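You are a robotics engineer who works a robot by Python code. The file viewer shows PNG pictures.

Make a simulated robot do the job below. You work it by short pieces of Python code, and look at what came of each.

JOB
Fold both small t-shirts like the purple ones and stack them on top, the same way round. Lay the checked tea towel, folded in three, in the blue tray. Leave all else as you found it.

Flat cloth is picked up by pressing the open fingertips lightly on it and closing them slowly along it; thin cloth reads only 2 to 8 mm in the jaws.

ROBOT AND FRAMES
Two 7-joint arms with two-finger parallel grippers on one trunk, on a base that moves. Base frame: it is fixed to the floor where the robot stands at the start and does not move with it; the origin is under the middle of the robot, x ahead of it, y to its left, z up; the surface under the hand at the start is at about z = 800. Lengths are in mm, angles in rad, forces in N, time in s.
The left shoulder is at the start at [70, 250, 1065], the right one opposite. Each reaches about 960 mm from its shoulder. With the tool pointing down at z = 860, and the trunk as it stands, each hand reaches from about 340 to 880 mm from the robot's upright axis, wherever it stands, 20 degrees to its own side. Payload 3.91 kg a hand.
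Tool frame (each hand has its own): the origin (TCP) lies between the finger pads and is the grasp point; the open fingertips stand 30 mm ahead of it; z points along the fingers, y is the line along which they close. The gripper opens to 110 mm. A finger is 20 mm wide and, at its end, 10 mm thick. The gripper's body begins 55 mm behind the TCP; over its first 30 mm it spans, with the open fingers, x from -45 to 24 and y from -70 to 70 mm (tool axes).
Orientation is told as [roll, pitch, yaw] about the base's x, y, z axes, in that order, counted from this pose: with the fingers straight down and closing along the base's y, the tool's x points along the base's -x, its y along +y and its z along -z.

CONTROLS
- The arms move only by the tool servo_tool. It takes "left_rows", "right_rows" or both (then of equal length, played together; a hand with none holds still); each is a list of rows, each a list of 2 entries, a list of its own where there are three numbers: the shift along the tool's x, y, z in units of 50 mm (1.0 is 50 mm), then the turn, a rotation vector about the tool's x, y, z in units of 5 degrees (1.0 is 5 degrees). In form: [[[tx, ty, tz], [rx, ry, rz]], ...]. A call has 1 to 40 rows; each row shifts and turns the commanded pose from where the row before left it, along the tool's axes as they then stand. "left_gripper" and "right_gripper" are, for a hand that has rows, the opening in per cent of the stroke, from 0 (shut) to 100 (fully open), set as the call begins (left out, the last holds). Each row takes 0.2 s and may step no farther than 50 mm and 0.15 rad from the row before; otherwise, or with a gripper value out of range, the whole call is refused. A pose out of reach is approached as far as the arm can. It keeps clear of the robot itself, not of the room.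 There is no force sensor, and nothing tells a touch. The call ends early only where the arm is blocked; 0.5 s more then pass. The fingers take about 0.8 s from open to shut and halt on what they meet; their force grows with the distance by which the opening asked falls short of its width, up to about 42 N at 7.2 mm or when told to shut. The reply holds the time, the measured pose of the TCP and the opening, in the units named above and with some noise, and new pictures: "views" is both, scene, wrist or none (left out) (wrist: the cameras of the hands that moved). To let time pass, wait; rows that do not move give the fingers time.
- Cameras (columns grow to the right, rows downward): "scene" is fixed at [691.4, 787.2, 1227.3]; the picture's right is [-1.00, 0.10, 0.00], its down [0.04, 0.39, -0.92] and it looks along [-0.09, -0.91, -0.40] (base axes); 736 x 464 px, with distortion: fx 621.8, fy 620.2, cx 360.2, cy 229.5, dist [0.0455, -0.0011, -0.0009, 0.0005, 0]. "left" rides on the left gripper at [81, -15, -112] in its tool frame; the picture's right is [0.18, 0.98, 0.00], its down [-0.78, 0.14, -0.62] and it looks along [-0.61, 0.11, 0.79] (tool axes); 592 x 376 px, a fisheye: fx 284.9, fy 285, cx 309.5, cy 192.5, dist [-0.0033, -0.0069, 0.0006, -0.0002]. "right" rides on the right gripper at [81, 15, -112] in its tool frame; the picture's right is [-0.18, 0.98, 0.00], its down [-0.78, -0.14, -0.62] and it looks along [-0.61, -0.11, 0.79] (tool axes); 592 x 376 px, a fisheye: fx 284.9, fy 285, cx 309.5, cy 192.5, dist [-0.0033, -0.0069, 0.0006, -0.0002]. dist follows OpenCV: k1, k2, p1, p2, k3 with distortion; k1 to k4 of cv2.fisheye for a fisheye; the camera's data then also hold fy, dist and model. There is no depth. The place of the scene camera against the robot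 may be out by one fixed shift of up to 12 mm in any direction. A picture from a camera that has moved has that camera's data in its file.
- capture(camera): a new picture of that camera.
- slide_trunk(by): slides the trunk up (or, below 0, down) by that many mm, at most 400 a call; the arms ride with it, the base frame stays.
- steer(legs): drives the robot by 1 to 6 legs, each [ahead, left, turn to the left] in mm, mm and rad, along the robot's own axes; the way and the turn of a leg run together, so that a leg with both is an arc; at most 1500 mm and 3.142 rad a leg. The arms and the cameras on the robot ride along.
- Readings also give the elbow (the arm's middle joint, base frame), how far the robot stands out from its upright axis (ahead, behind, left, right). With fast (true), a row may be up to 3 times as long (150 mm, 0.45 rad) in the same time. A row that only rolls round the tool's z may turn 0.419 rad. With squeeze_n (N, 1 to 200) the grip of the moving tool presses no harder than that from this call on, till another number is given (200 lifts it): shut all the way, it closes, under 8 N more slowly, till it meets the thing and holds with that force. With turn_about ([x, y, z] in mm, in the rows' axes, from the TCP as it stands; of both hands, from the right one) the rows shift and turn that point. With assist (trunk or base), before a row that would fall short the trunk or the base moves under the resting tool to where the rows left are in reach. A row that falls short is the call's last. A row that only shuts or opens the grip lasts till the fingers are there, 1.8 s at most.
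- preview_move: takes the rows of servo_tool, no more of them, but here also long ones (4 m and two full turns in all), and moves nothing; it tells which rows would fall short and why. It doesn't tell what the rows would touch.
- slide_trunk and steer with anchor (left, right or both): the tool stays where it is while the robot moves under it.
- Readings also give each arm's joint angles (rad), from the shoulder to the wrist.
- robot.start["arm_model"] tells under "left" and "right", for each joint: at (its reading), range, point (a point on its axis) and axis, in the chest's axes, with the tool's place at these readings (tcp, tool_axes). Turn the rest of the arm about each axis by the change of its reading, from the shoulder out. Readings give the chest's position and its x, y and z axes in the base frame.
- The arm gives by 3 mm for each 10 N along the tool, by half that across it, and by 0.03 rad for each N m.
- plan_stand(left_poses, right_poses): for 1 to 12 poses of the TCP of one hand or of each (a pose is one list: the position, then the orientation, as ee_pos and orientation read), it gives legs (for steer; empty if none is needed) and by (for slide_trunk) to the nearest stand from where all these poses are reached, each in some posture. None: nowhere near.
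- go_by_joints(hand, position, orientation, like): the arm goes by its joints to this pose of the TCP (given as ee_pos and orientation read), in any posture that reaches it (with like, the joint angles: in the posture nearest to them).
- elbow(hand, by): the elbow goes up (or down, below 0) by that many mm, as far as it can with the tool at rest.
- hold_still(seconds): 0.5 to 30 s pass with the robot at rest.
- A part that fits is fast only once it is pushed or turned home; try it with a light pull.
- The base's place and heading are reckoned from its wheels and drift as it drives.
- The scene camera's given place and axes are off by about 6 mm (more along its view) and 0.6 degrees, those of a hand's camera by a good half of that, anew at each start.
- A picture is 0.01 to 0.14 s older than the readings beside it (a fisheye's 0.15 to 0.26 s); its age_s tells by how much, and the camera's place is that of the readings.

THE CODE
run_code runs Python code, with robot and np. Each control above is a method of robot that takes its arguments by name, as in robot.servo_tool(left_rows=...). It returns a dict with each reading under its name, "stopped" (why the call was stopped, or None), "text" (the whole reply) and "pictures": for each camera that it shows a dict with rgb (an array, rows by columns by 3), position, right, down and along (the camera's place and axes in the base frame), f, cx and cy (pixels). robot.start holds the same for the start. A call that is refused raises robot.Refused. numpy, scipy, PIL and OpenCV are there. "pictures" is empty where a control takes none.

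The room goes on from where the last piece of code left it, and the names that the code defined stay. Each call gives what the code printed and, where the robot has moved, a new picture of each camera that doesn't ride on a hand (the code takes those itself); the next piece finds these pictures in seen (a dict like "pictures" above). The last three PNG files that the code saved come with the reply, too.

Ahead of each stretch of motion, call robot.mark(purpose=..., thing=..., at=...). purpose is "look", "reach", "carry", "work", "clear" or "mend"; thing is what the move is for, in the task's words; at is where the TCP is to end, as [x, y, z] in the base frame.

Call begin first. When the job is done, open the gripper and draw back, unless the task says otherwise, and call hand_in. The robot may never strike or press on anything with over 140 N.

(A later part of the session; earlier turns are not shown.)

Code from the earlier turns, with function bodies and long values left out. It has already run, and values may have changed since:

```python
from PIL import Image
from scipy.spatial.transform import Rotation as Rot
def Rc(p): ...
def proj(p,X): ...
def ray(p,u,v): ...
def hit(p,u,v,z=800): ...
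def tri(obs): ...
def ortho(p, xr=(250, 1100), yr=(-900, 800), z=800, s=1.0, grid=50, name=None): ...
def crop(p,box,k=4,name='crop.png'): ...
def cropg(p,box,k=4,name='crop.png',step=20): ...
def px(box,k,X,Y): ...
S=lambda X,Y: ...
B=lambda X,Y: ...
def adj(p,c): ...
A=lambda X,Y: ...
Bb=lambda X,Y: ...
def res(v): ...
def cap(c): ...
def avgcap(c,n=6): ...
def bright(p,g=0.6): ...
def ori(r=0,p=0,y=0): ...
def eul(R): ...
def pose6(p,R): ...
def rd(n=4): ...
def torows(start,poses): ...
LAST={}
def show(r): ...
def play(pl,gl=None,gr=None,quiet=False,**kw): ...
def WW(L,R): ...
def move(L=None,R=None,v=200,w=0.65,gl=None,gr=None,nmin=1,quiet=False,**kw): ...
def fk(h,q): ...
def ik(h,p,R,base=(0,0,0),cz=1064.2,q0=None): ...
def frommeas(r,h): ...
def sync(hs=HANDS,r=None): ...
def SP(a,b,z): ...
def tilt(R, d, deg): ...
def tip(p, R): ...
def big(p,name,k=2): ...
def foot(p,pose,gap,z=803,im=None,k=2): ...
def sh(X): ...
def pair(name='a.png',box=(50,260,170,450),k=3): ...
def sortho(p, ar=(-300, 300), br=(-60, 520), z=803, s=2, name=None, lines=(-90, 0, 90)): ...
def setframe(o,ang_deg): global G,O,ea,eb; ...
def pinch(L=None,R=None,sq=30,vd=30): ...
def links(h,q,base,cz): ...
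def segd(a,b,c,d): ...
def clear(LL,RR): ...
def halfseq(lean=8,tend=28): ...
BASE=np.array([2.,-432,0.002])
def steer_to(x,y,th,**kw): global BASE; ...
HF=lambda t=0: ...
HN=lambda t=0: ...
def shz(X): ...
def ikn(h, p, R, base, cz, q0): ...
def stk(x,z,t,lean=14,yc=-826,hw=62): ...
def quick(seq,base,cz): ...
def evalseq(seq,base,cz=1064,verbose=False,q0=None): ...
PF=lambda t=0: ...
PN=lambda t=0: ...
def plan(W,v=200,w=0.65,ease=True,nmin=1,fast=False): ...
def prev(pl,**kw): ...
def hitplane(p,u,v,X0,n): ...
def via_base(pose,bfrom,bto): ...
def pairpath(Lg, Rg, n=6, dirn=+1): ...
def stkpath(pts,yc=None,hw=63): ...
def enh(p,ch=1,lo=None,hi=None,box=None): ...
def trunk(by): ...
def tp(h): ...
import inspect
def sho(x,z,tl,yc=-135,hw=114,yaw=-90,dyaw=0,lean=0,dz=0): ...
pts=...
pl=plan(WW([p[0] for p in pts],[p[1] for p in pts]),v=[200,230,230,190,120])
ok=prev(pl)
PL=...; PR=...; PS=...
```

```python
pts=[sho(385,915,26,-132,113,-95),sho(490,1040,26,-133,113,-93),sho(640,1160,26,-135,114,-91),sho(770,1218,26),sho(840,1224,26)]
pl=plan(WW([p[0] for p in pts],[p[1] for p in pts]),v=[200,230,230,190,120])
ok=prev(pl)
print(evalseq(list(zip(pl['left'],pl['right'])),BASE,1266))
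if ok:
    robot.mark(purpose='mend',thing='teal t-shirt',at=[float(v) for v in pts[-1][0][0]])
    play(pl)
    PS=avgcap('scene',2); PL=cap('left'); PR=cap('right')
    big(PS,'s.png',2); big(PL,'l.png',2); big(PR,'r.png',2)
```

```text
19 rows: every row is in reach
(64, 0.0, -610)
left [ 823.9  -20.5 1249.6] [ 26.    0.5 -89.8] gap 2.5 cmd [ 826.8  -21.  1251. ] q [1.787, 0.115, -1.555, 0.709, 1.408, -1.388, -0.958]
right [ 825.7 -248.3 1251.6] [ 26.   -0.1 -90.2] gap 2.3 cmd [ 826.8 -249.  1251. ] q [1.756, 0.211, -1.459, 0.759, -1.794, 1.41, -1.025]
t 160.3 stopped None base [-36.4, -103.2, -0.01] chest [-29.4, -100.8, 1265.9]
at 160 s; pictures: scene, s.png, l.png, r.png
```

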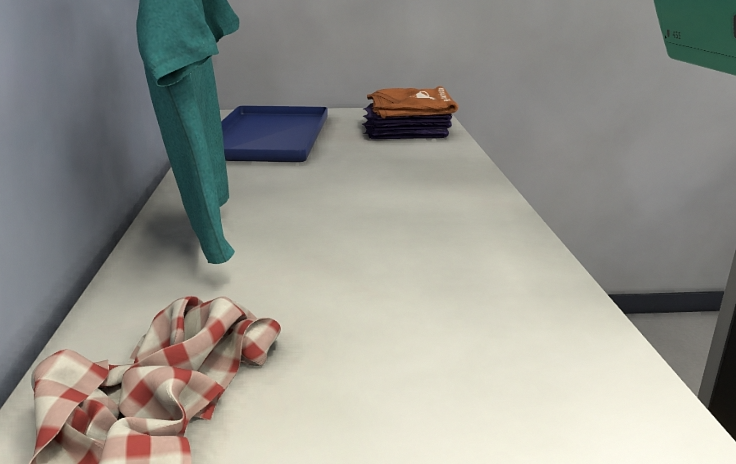

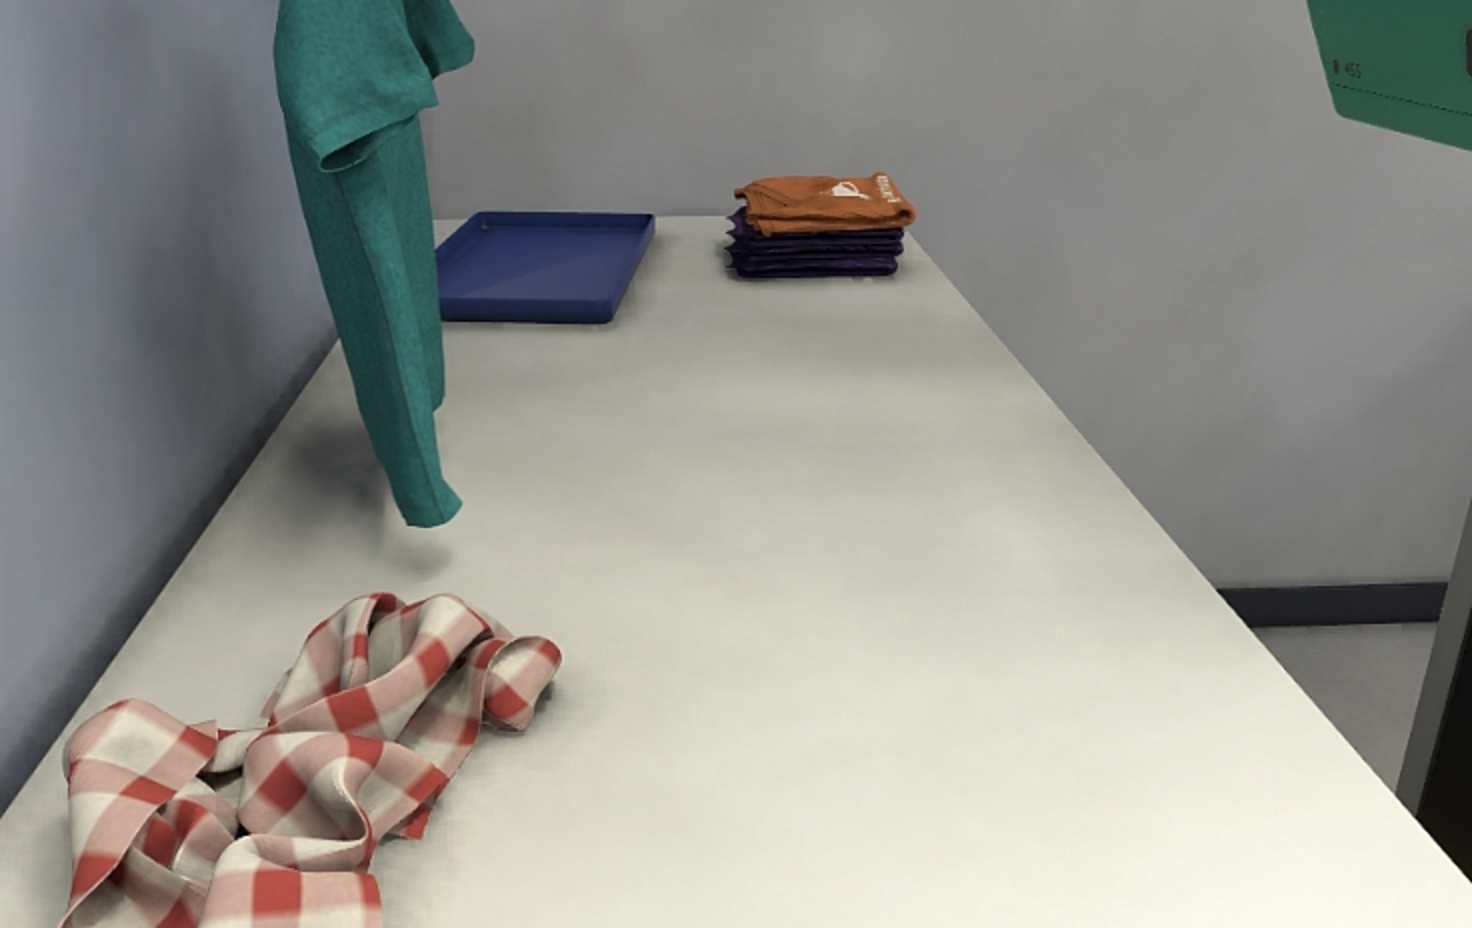

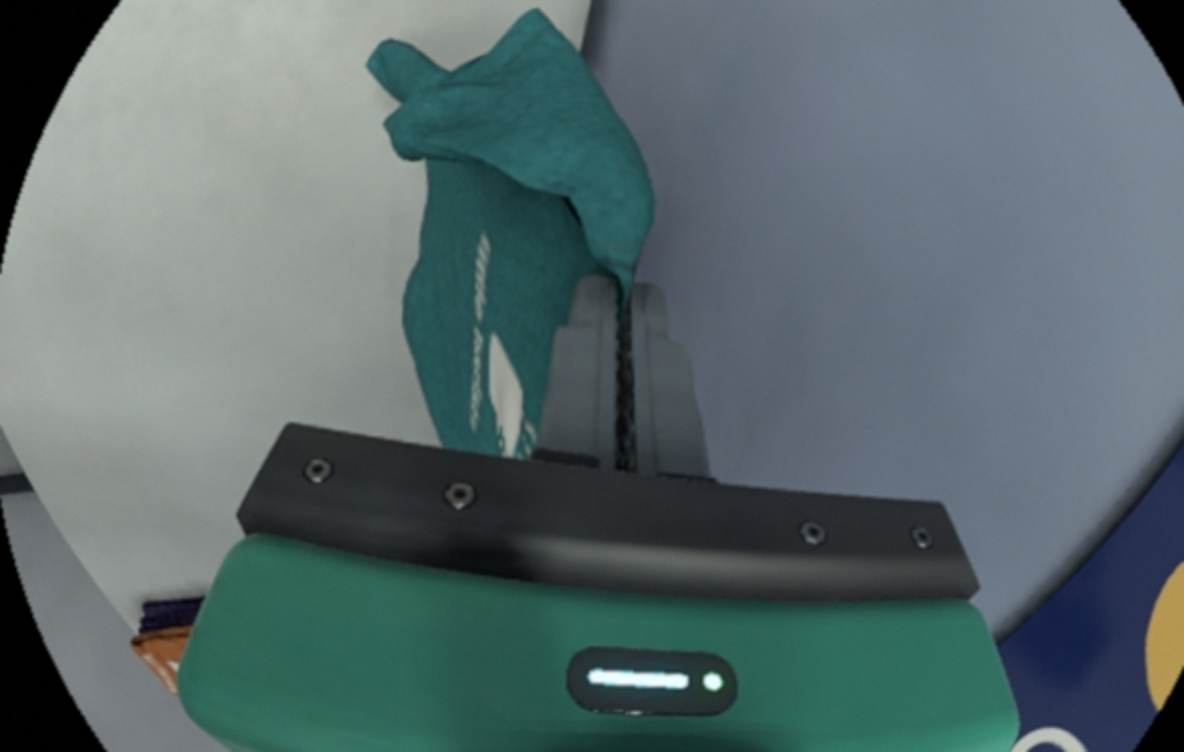

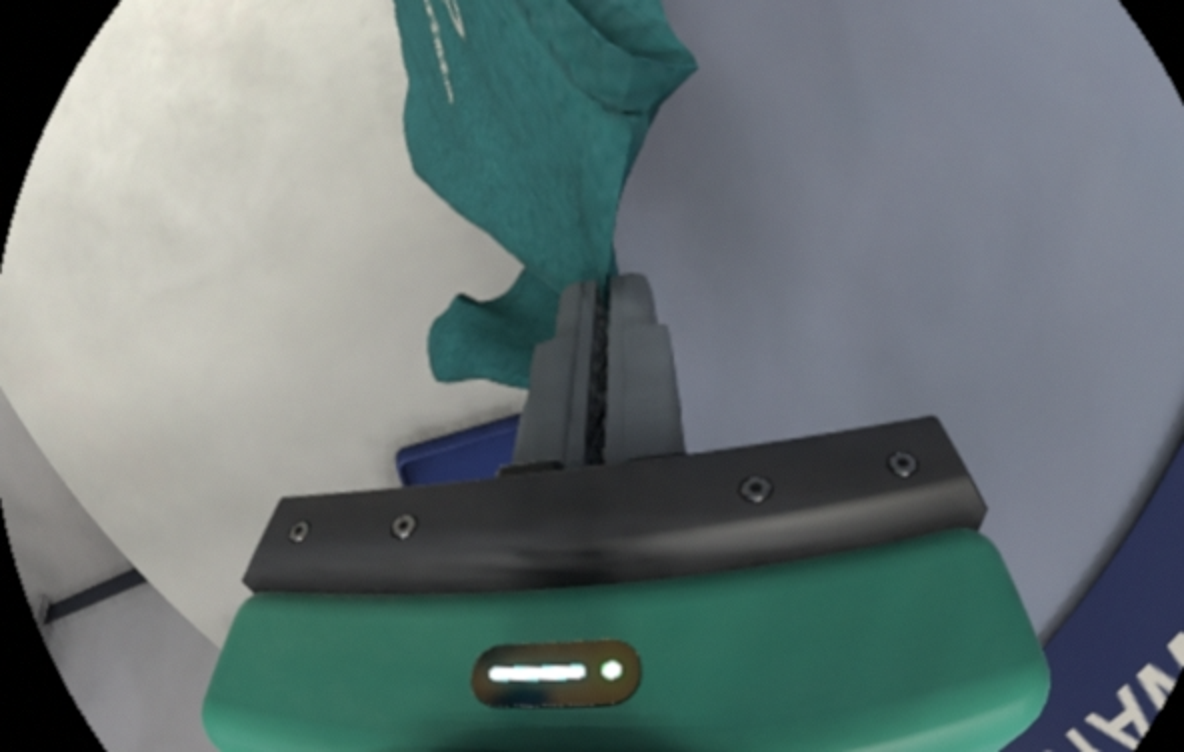

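```python
pts=[sho(812,1205,22,dyaw=5),sho(745,1145,16,dyaw=16,hw=113),sho(670,1075,12,dyaw=27,hw=111),sho(630,1040,12,dyaw=30,hw=111)]
pl=plan(WW([p[0] for p in pts],[p[1] for p in pts]),v=[130,170,170,130])
ok=prev(pl)
e=evalseq(list(zip(pl['left'],pl['right'])),BASE,1266); print(e)
if ok and e[0]>15:
    robot.mark(purpose='work',thing='teal t-shirt',at=[float(v) for v in pts[-1][0][0]])
    play(pl)
    PS=avgcap('scene',2); PL=cap('left'); PR=cap('right')
    big(PS,'s.png',2); big(PL,'l.png',2); big(PR,'r.png',2)
```

```text
10 rows: every row is in reach
(62, 0.0, -555)
left [ 622.3  -21.1 1066.6] [  10.4    6.8 -119.1] gap 2.5 cmd [ 623.8  -24.  1069.3] q [1.625, 0.457, -1.672, 1.592, 1.41, -1.414, -0.929]
right [ 625.8 -245.6 1068.3] [ 10.4  -6.1 -60.6] gap 2.3 cmd [ 623.8 -246.  1069.3] q [1.543, 0.569, -1.548, 1.621, -1.782, 1.471, -1.042]
t 165.8 stopped None base [-36.4, -103.2, -0.01] chest [-31.3, -102.5, 1265.3]
at 166 s; pictures: scene, s.png, l.png, r.png
```

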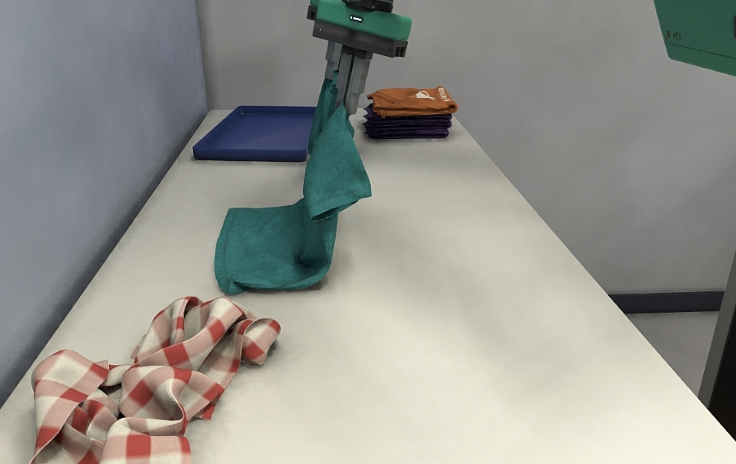

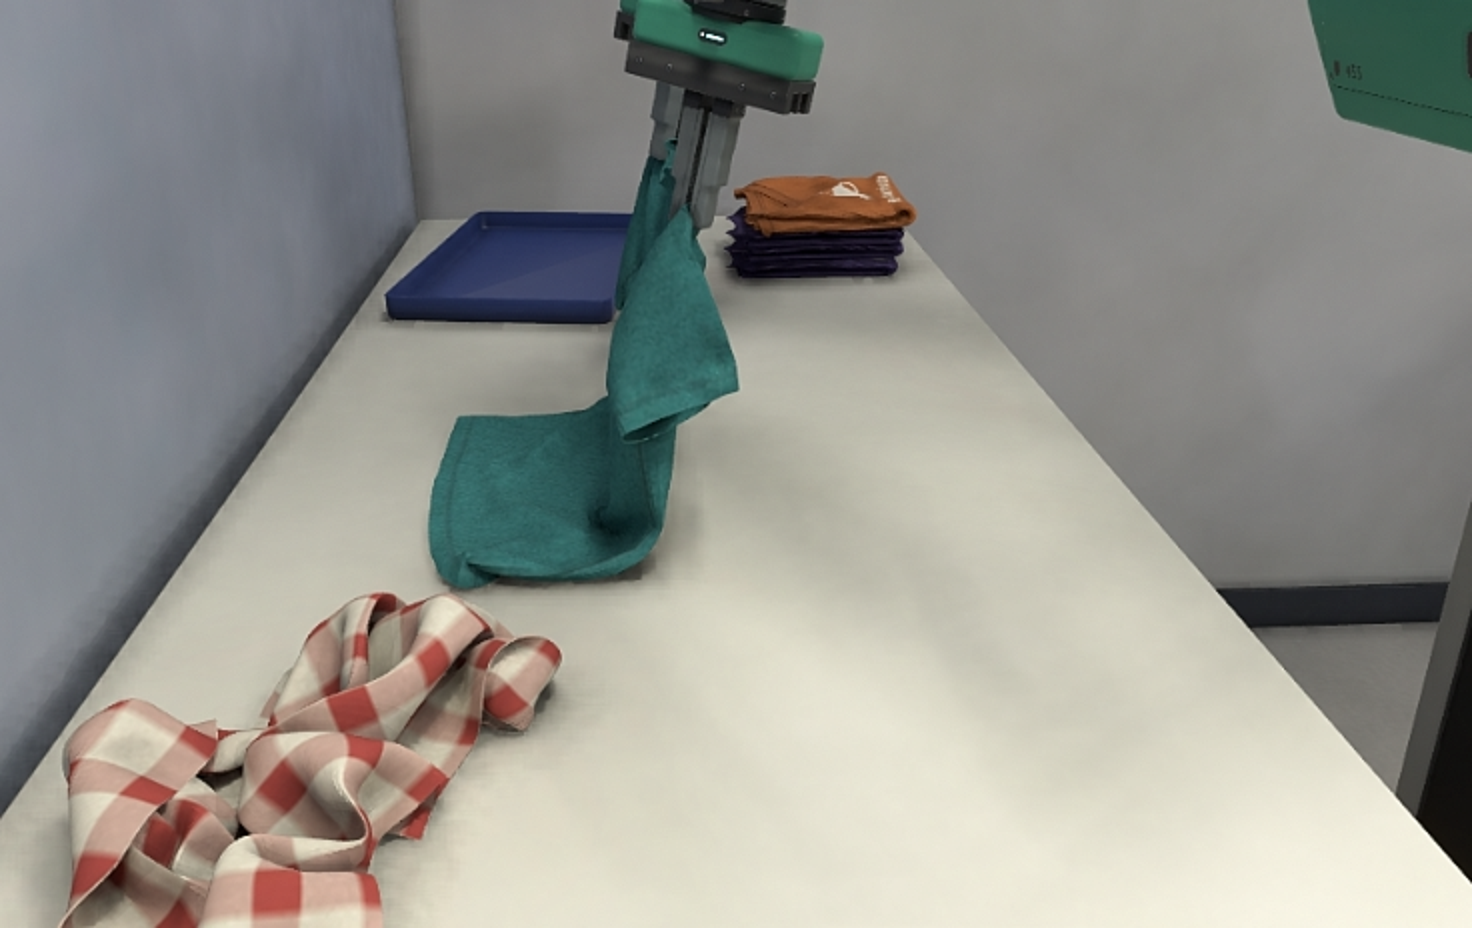

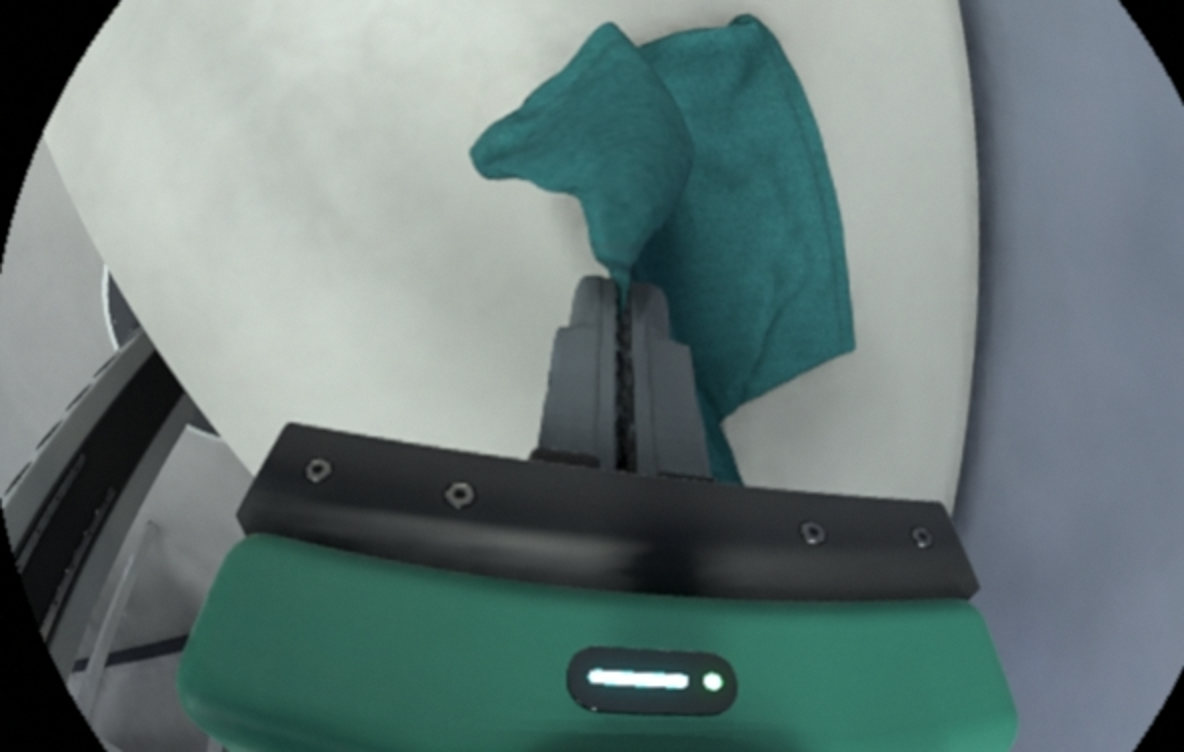

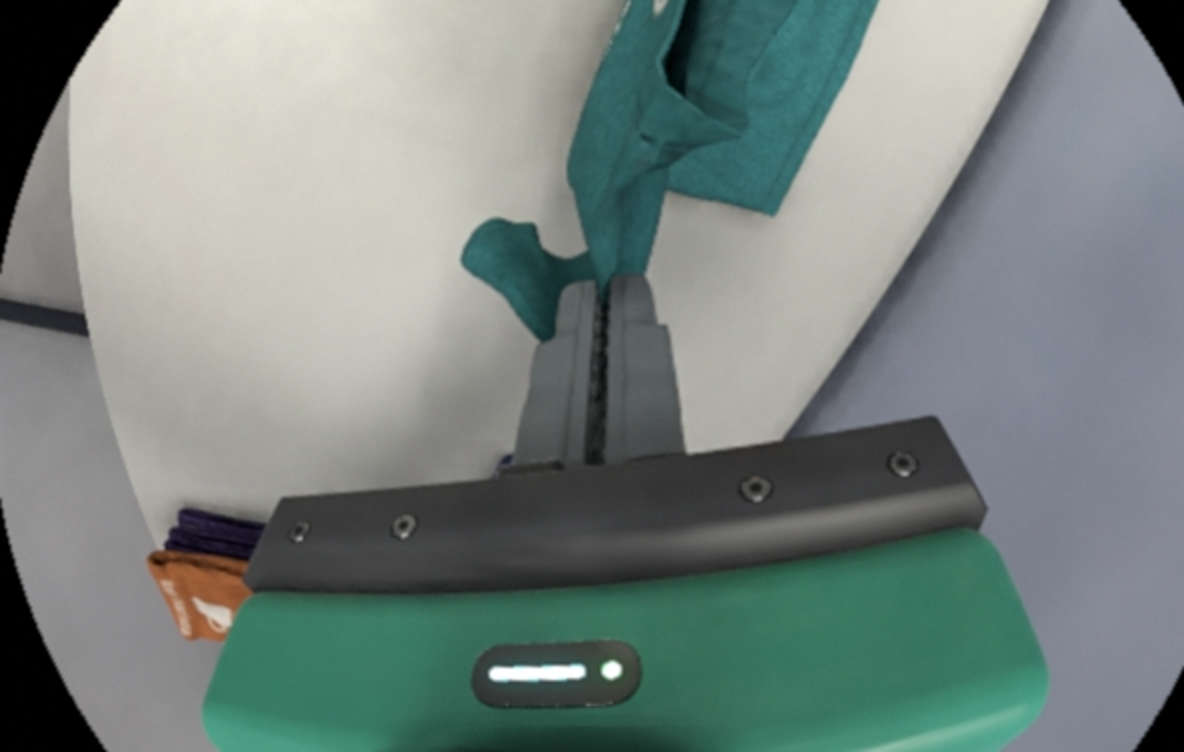

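```python
pts=[sho(545,978,18,dyaw=30,hw=111),sho(478,932,26,dyaw=27,hw=111),sho(425,888,34,dyaw=20,hw=112),sho(385,850,40,dyaw=12,hw=113),sho(358,826,42,dyaw=6,hw=114)]
pl=plan(WW([p[0] for p in pts],[p[1] for p in pts]),v=[150,150,140,120,90])
ok=prev(pl)
e=evalseq(list(zip(pl['left'],pl['right'])),BASE,1266); print(e)
if ok and e[0]>15:
    robot.mark(purpose='work',thing='teal t-shirt',at=[float(v) for v in pts[-1][0][0]])
    play(pl)
    PS=avgcap('scene',3); PL=avgcap('left',3); PR=avgcap('right',3)
    cropg(PS,(230,150,580,330),4,'c.png'); big(PL,'l.png',2); big(PR,'r.png',2)
```

```text
15 rows: right hand would fall short: row 13, 14 (row 13: joint 3, 5 at its end (1 is at the shoulder); short by 8.0 mm and 0.017 rad; another posture of the arm reaches the last pose; with assist the robot looks for a place from which the rows are in reach)
(55, 16.8, -616)
at 168 s; pictures: scene
```

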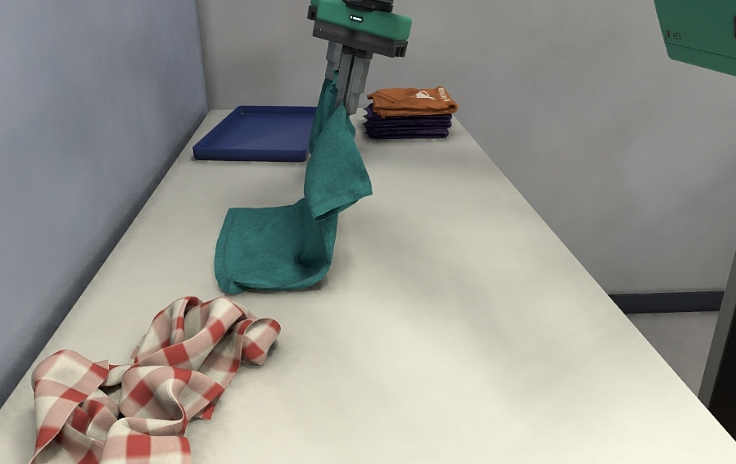

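```python
for tl,xe in ((36,372),(33,370),(30,368),(27,368)):
    pts=[sho(545,978,18,dyaw=30,hw=111),sho(480,932,25,dyaw=27,hw=111),sho(430,888,min(31,tl),dyaw=20,hw=112),sho(394,850,tl,dyaw=12,hw=113),sho(xe,825,tl,dyaw=6,hw=114)]
    pl=plan(WW([p[0] for p in pts],[p[1] for p in pts]),v=[150,150,140,120,90])
    ok=prev(pl)
    e=evalseq(list(zip(pl['left'],pl['right'])),BASE,1266); print(tl,e)
    if ok: break
if ok and e[0]>15:
    robot.mark(purpose='work',thing='teal t-shirt',at=[float(v) for v in pts[-1][0][0]])
    play(pl)
    PS=avgcap('scene',3); PL=avgcap('left',3); PR=avgcap('right',3)
    cropg(PS,(230,150,580,330),4,'c.png'); big(PL,'l.png',2); big(PR,'r.png',2)
```

```text
15 rows: every row is in reach
36 (61, 0.1, -616)
left [354.6 -17.6 845.4] [ 35.8   3.7 -94.7] gap 2.5 cmd [354.4 -21.  849.3] q [1.084, 0.501, -2.016, 2.234, 0.215, -1.614, 0.304]
right [ 356.3 -249.4  852.8] [ 36.2  -3.7 -85.2] gap 2.3 cmd [ 354.4 -249.   849.3] q [1.543, 0.358, -2.541, 2.306, -2.869, 1.382, 0.764]
t 171.5 stopped None base [-36.4, -103.3, -0.01] chest [-33.4, -100.6, 1265.9]
at 172 s; pictures: scene, c.png, l.png, r.png
```

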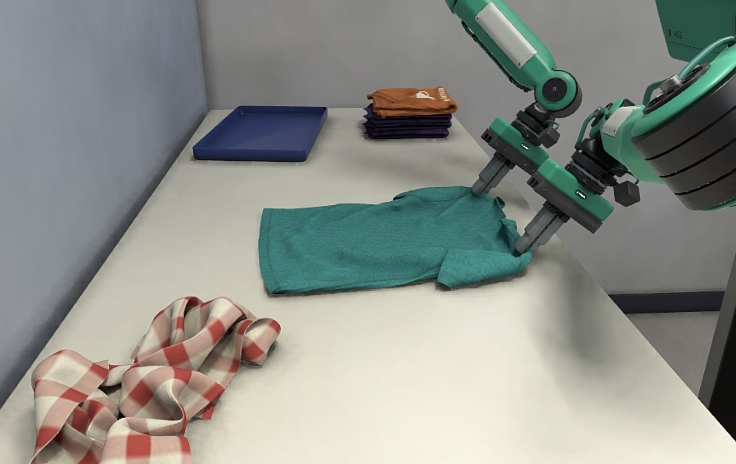

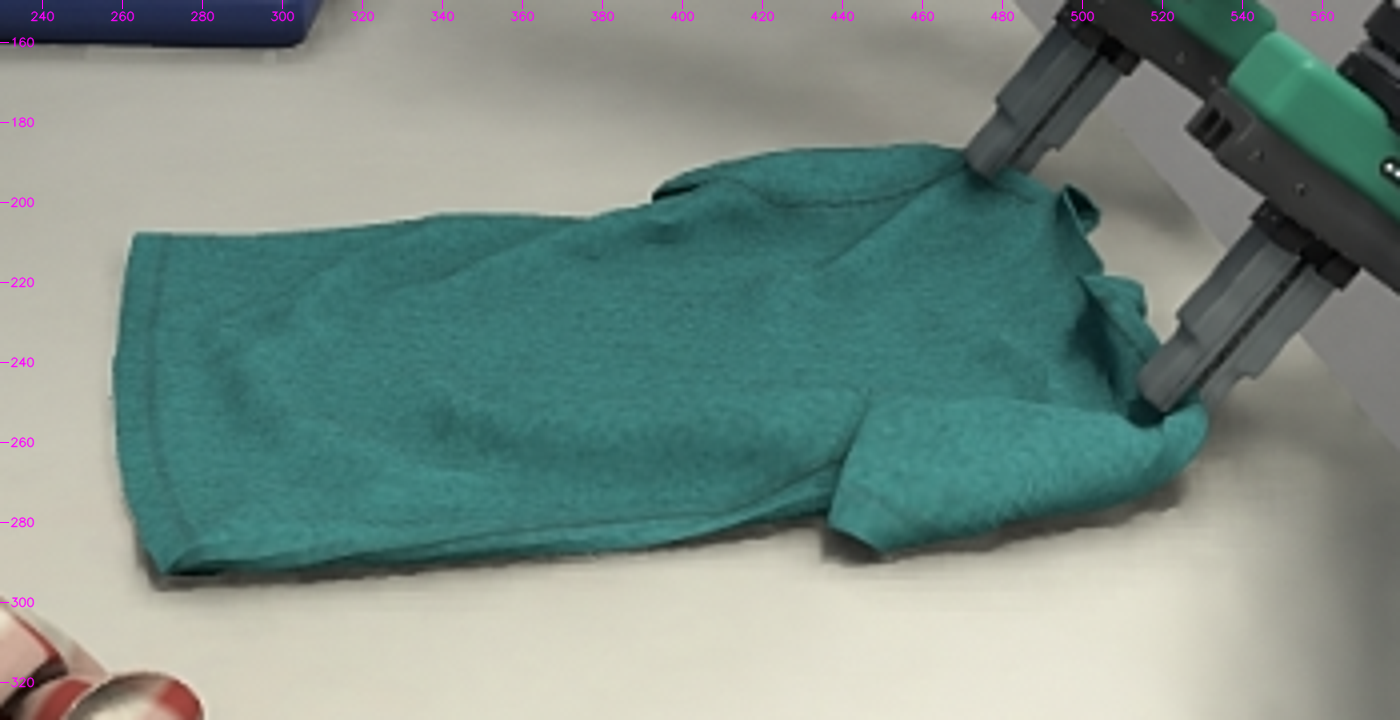

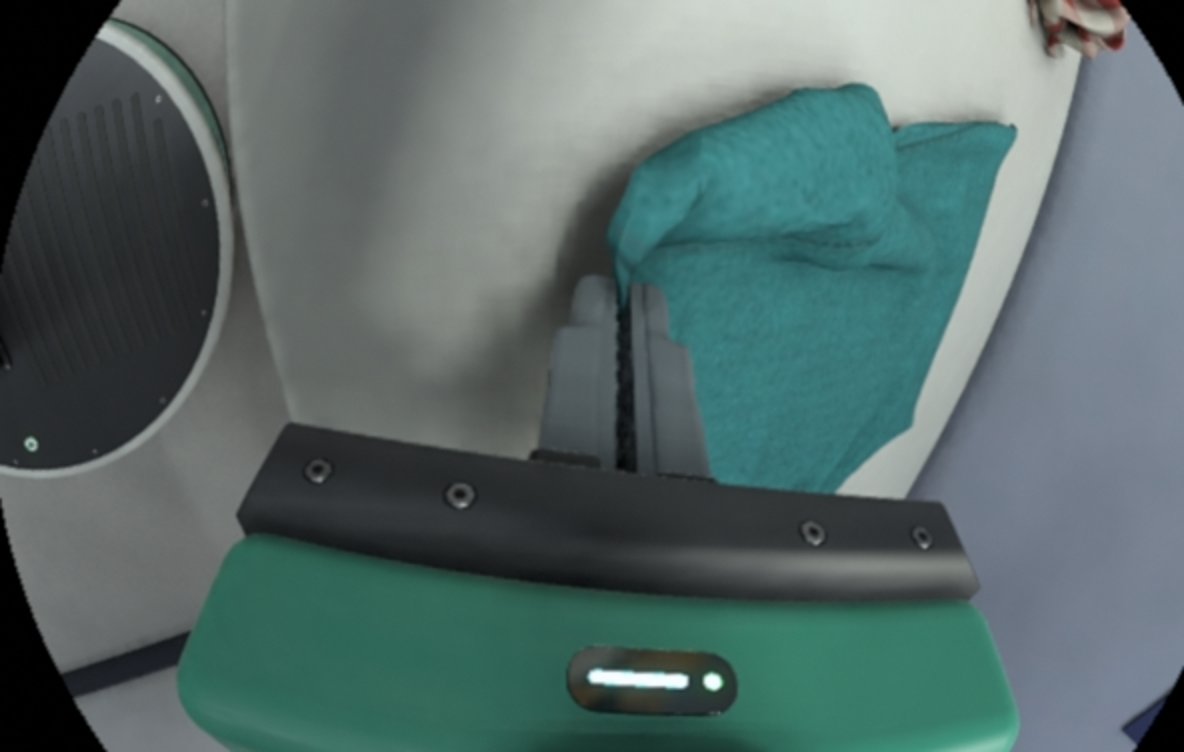

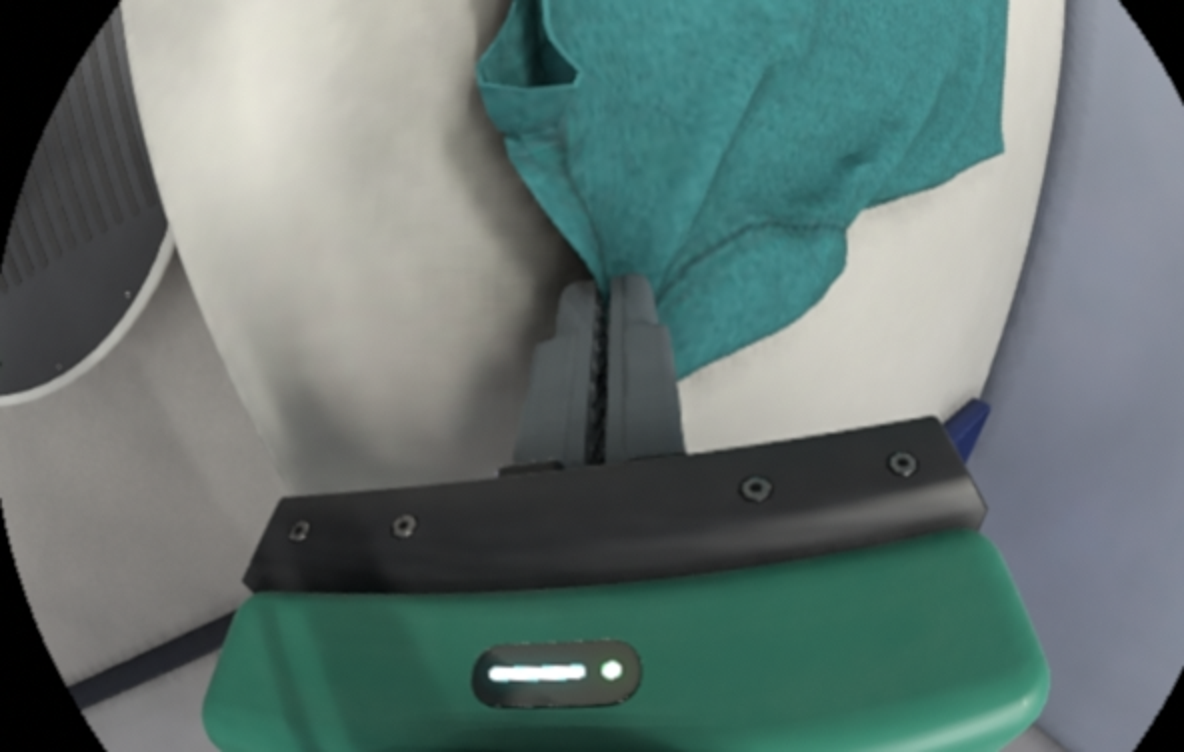

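```python
ortho(bright(PS,0.7),(280,860),(-460,180),808,2,name='o.png')
a=ortho(bright(PL,0.7),(280,860),(-200,180),808,2); b=ortho(bright(PR,0.7),(280,860),(-460,-80),808,2)
Image.fromarray(np.hstack([a,b])).save('o2.png')
cropg(enh(PS,lo=20,hi=190),(370,170,550,300),8,'c.png')
```

```text
at 172 s; pictures: o.png, o2.png, c.png
```

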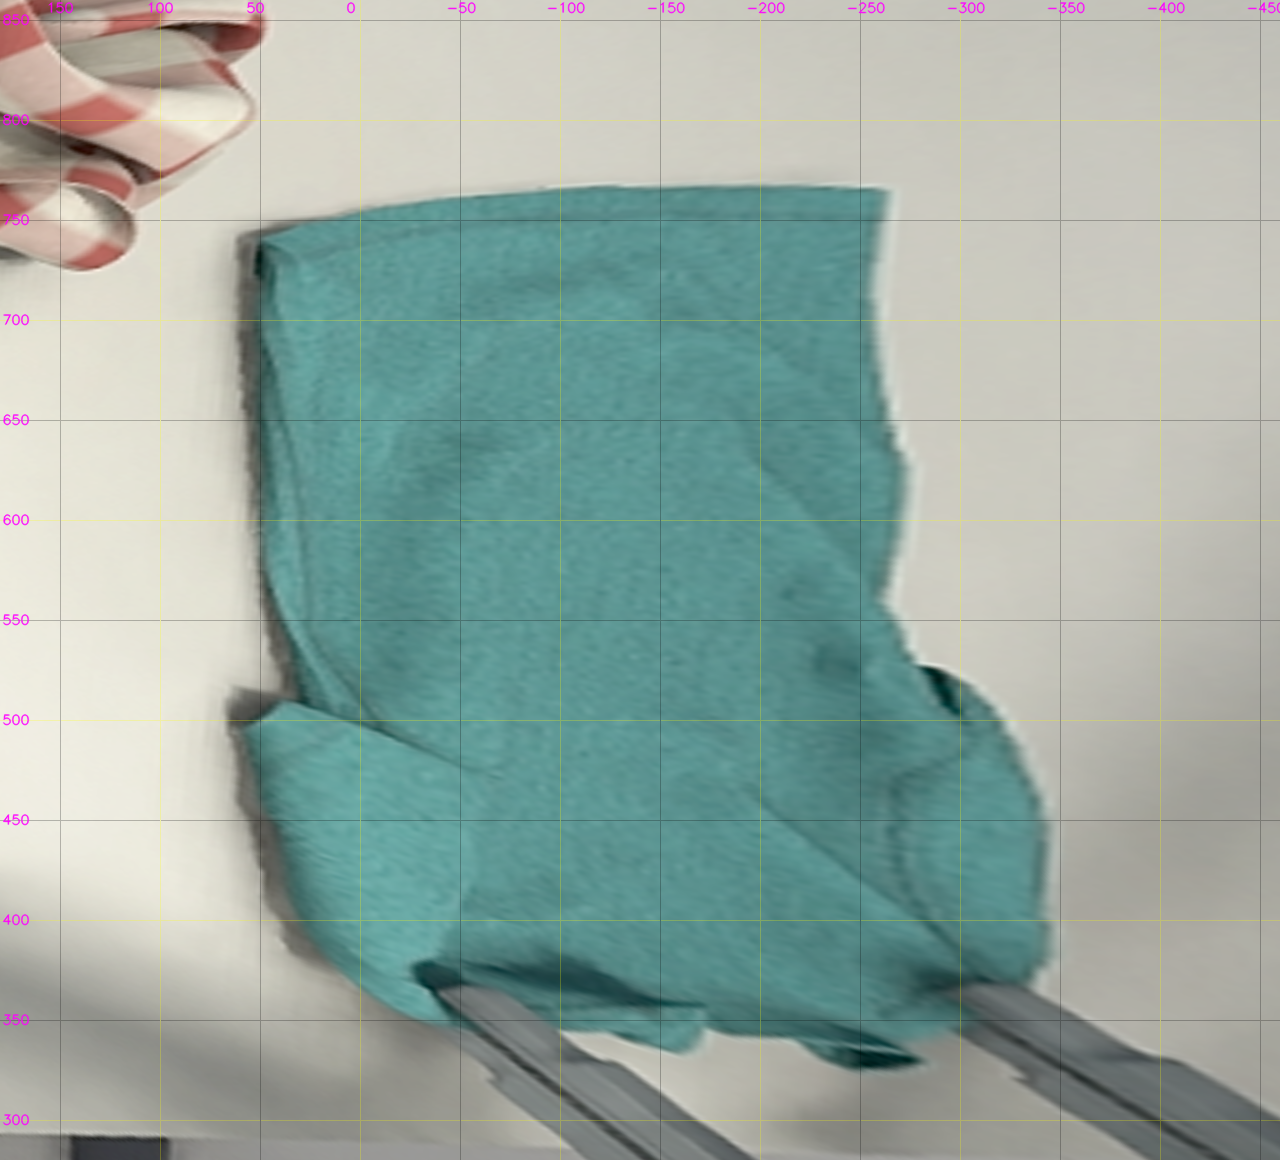

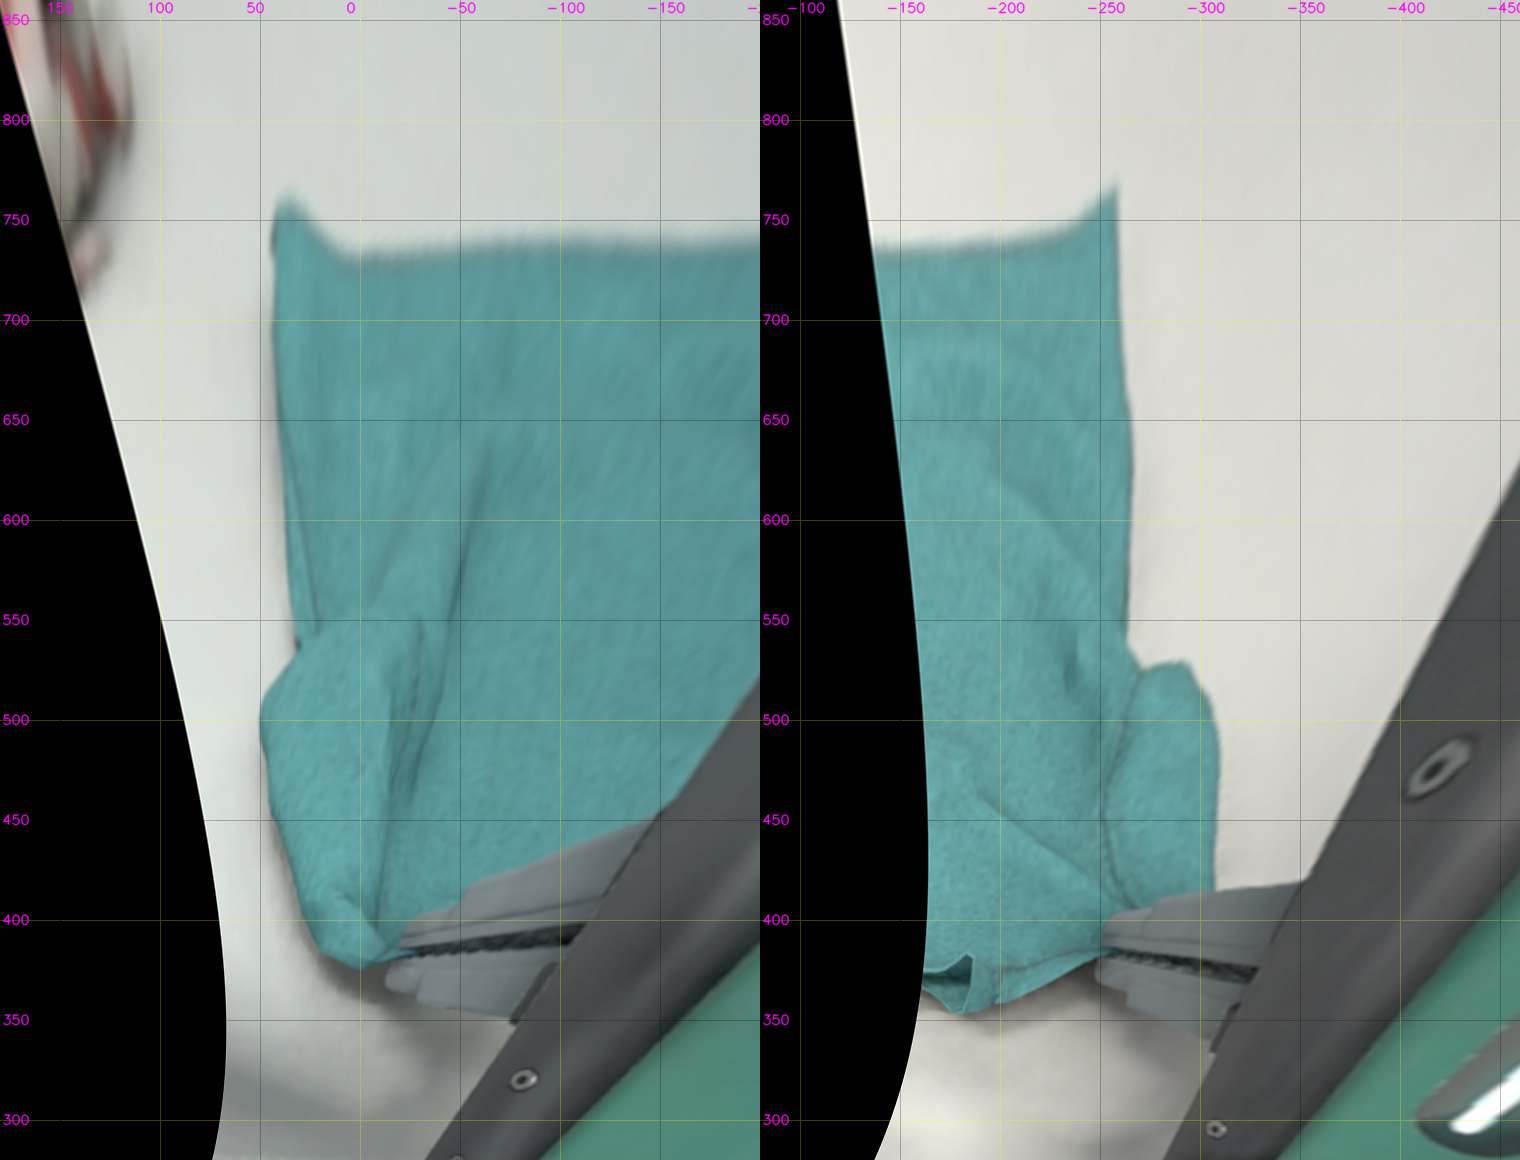

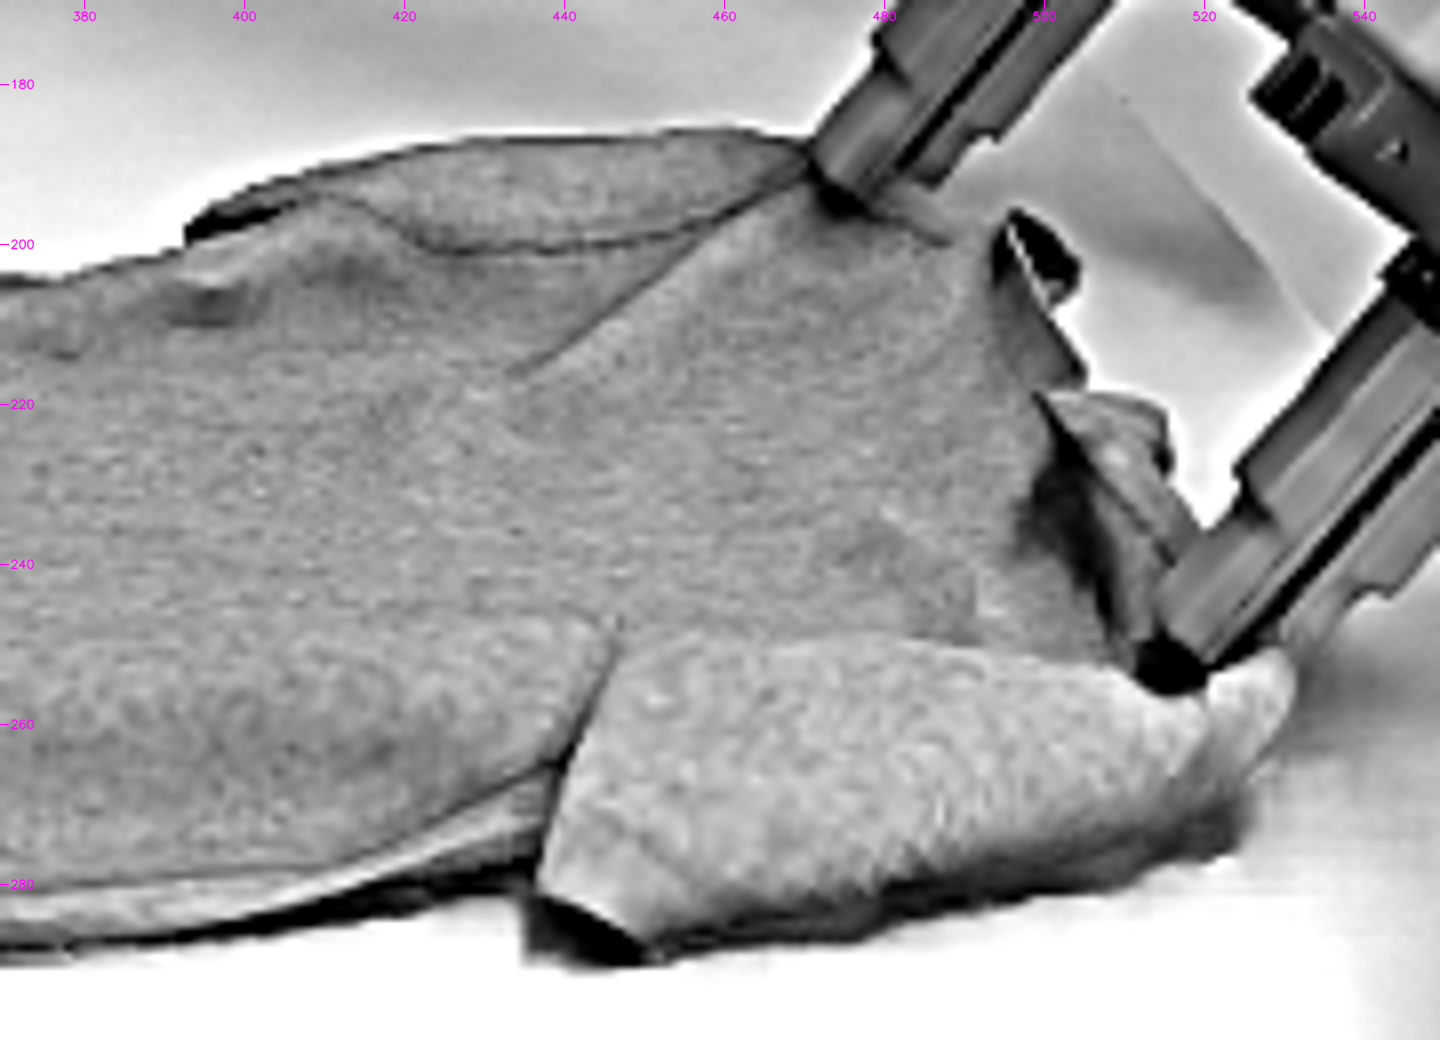

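```python
pts=[sho(385,875,30,yc=-128,dyaw=2),sho(412,920,26,yc=-120,dyaw=0),sho(440,948,24,yc=-115,dyaw=0)]
pl=plan(WW([p[0] for p in pts],[p[1] for p in pts]),v=[130,130,100])
ok=prev(pl)
e=evalseq(list(zip(pl['left'],pl['right'])),BASE,1266); print(e)
for hw,ln in ((85,0),(80,-6),(70,-10),(65,-14)):
    print(hw,ln,evalseq(list(zip(pl['left'],pl['right']))+[sho(410,880,28,yc=-115,hw=hw+10,lean=ln),sho(380,820,30,yc=-115,hw=hw,lean=ln)],BASE,1266))
if ok and e[0]>15:
    robot.mark(purpose='mend',thing='teal t-shirt',at=[float(v) for v in pts[-1][0][0]])
    play(pl)
    PS=avgcap('scene',3); PL=avgcap('left',3); PR=avgcap('right',3)
    cropg(PS,(230,110,580,330),4,'c.png'); big(PL,'l.png',2); big(PR,'r.png',2)
```

```text
8 rows: every row is in reach
(64, 0.0, -604)
85 0 (8, 0.0, -604)
80 -6 (26, 0.0, -604)
70 -10 (25, 0.0, -604)
65 -14 (33, 4.2, -604)
left [ 4.273e+02 -2.000e-01  9.740e+02] [ 24.4   0.6 -89.8] gap 2.5 cmd [427.8  -1.  975.4] q [1.337, 0.635, -1.703, 2.267, 0.826, -1.545, 0.12]
right [ 429.  -228.9  976.9] [ 23.9   0.  -90. ] gap 2.3 cmd [ 427.8 -229.   975.4] q [1.759, 0.576, -2.147, 2.281, -2.217, 1.206, 0.309]
t 173.8 stopped None base [-36.4, -103.2, -0.01] chest [-32.9, -102.6, 1264.8]
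at 174 s; pictures: scene, c.png, l.png, r.png
```

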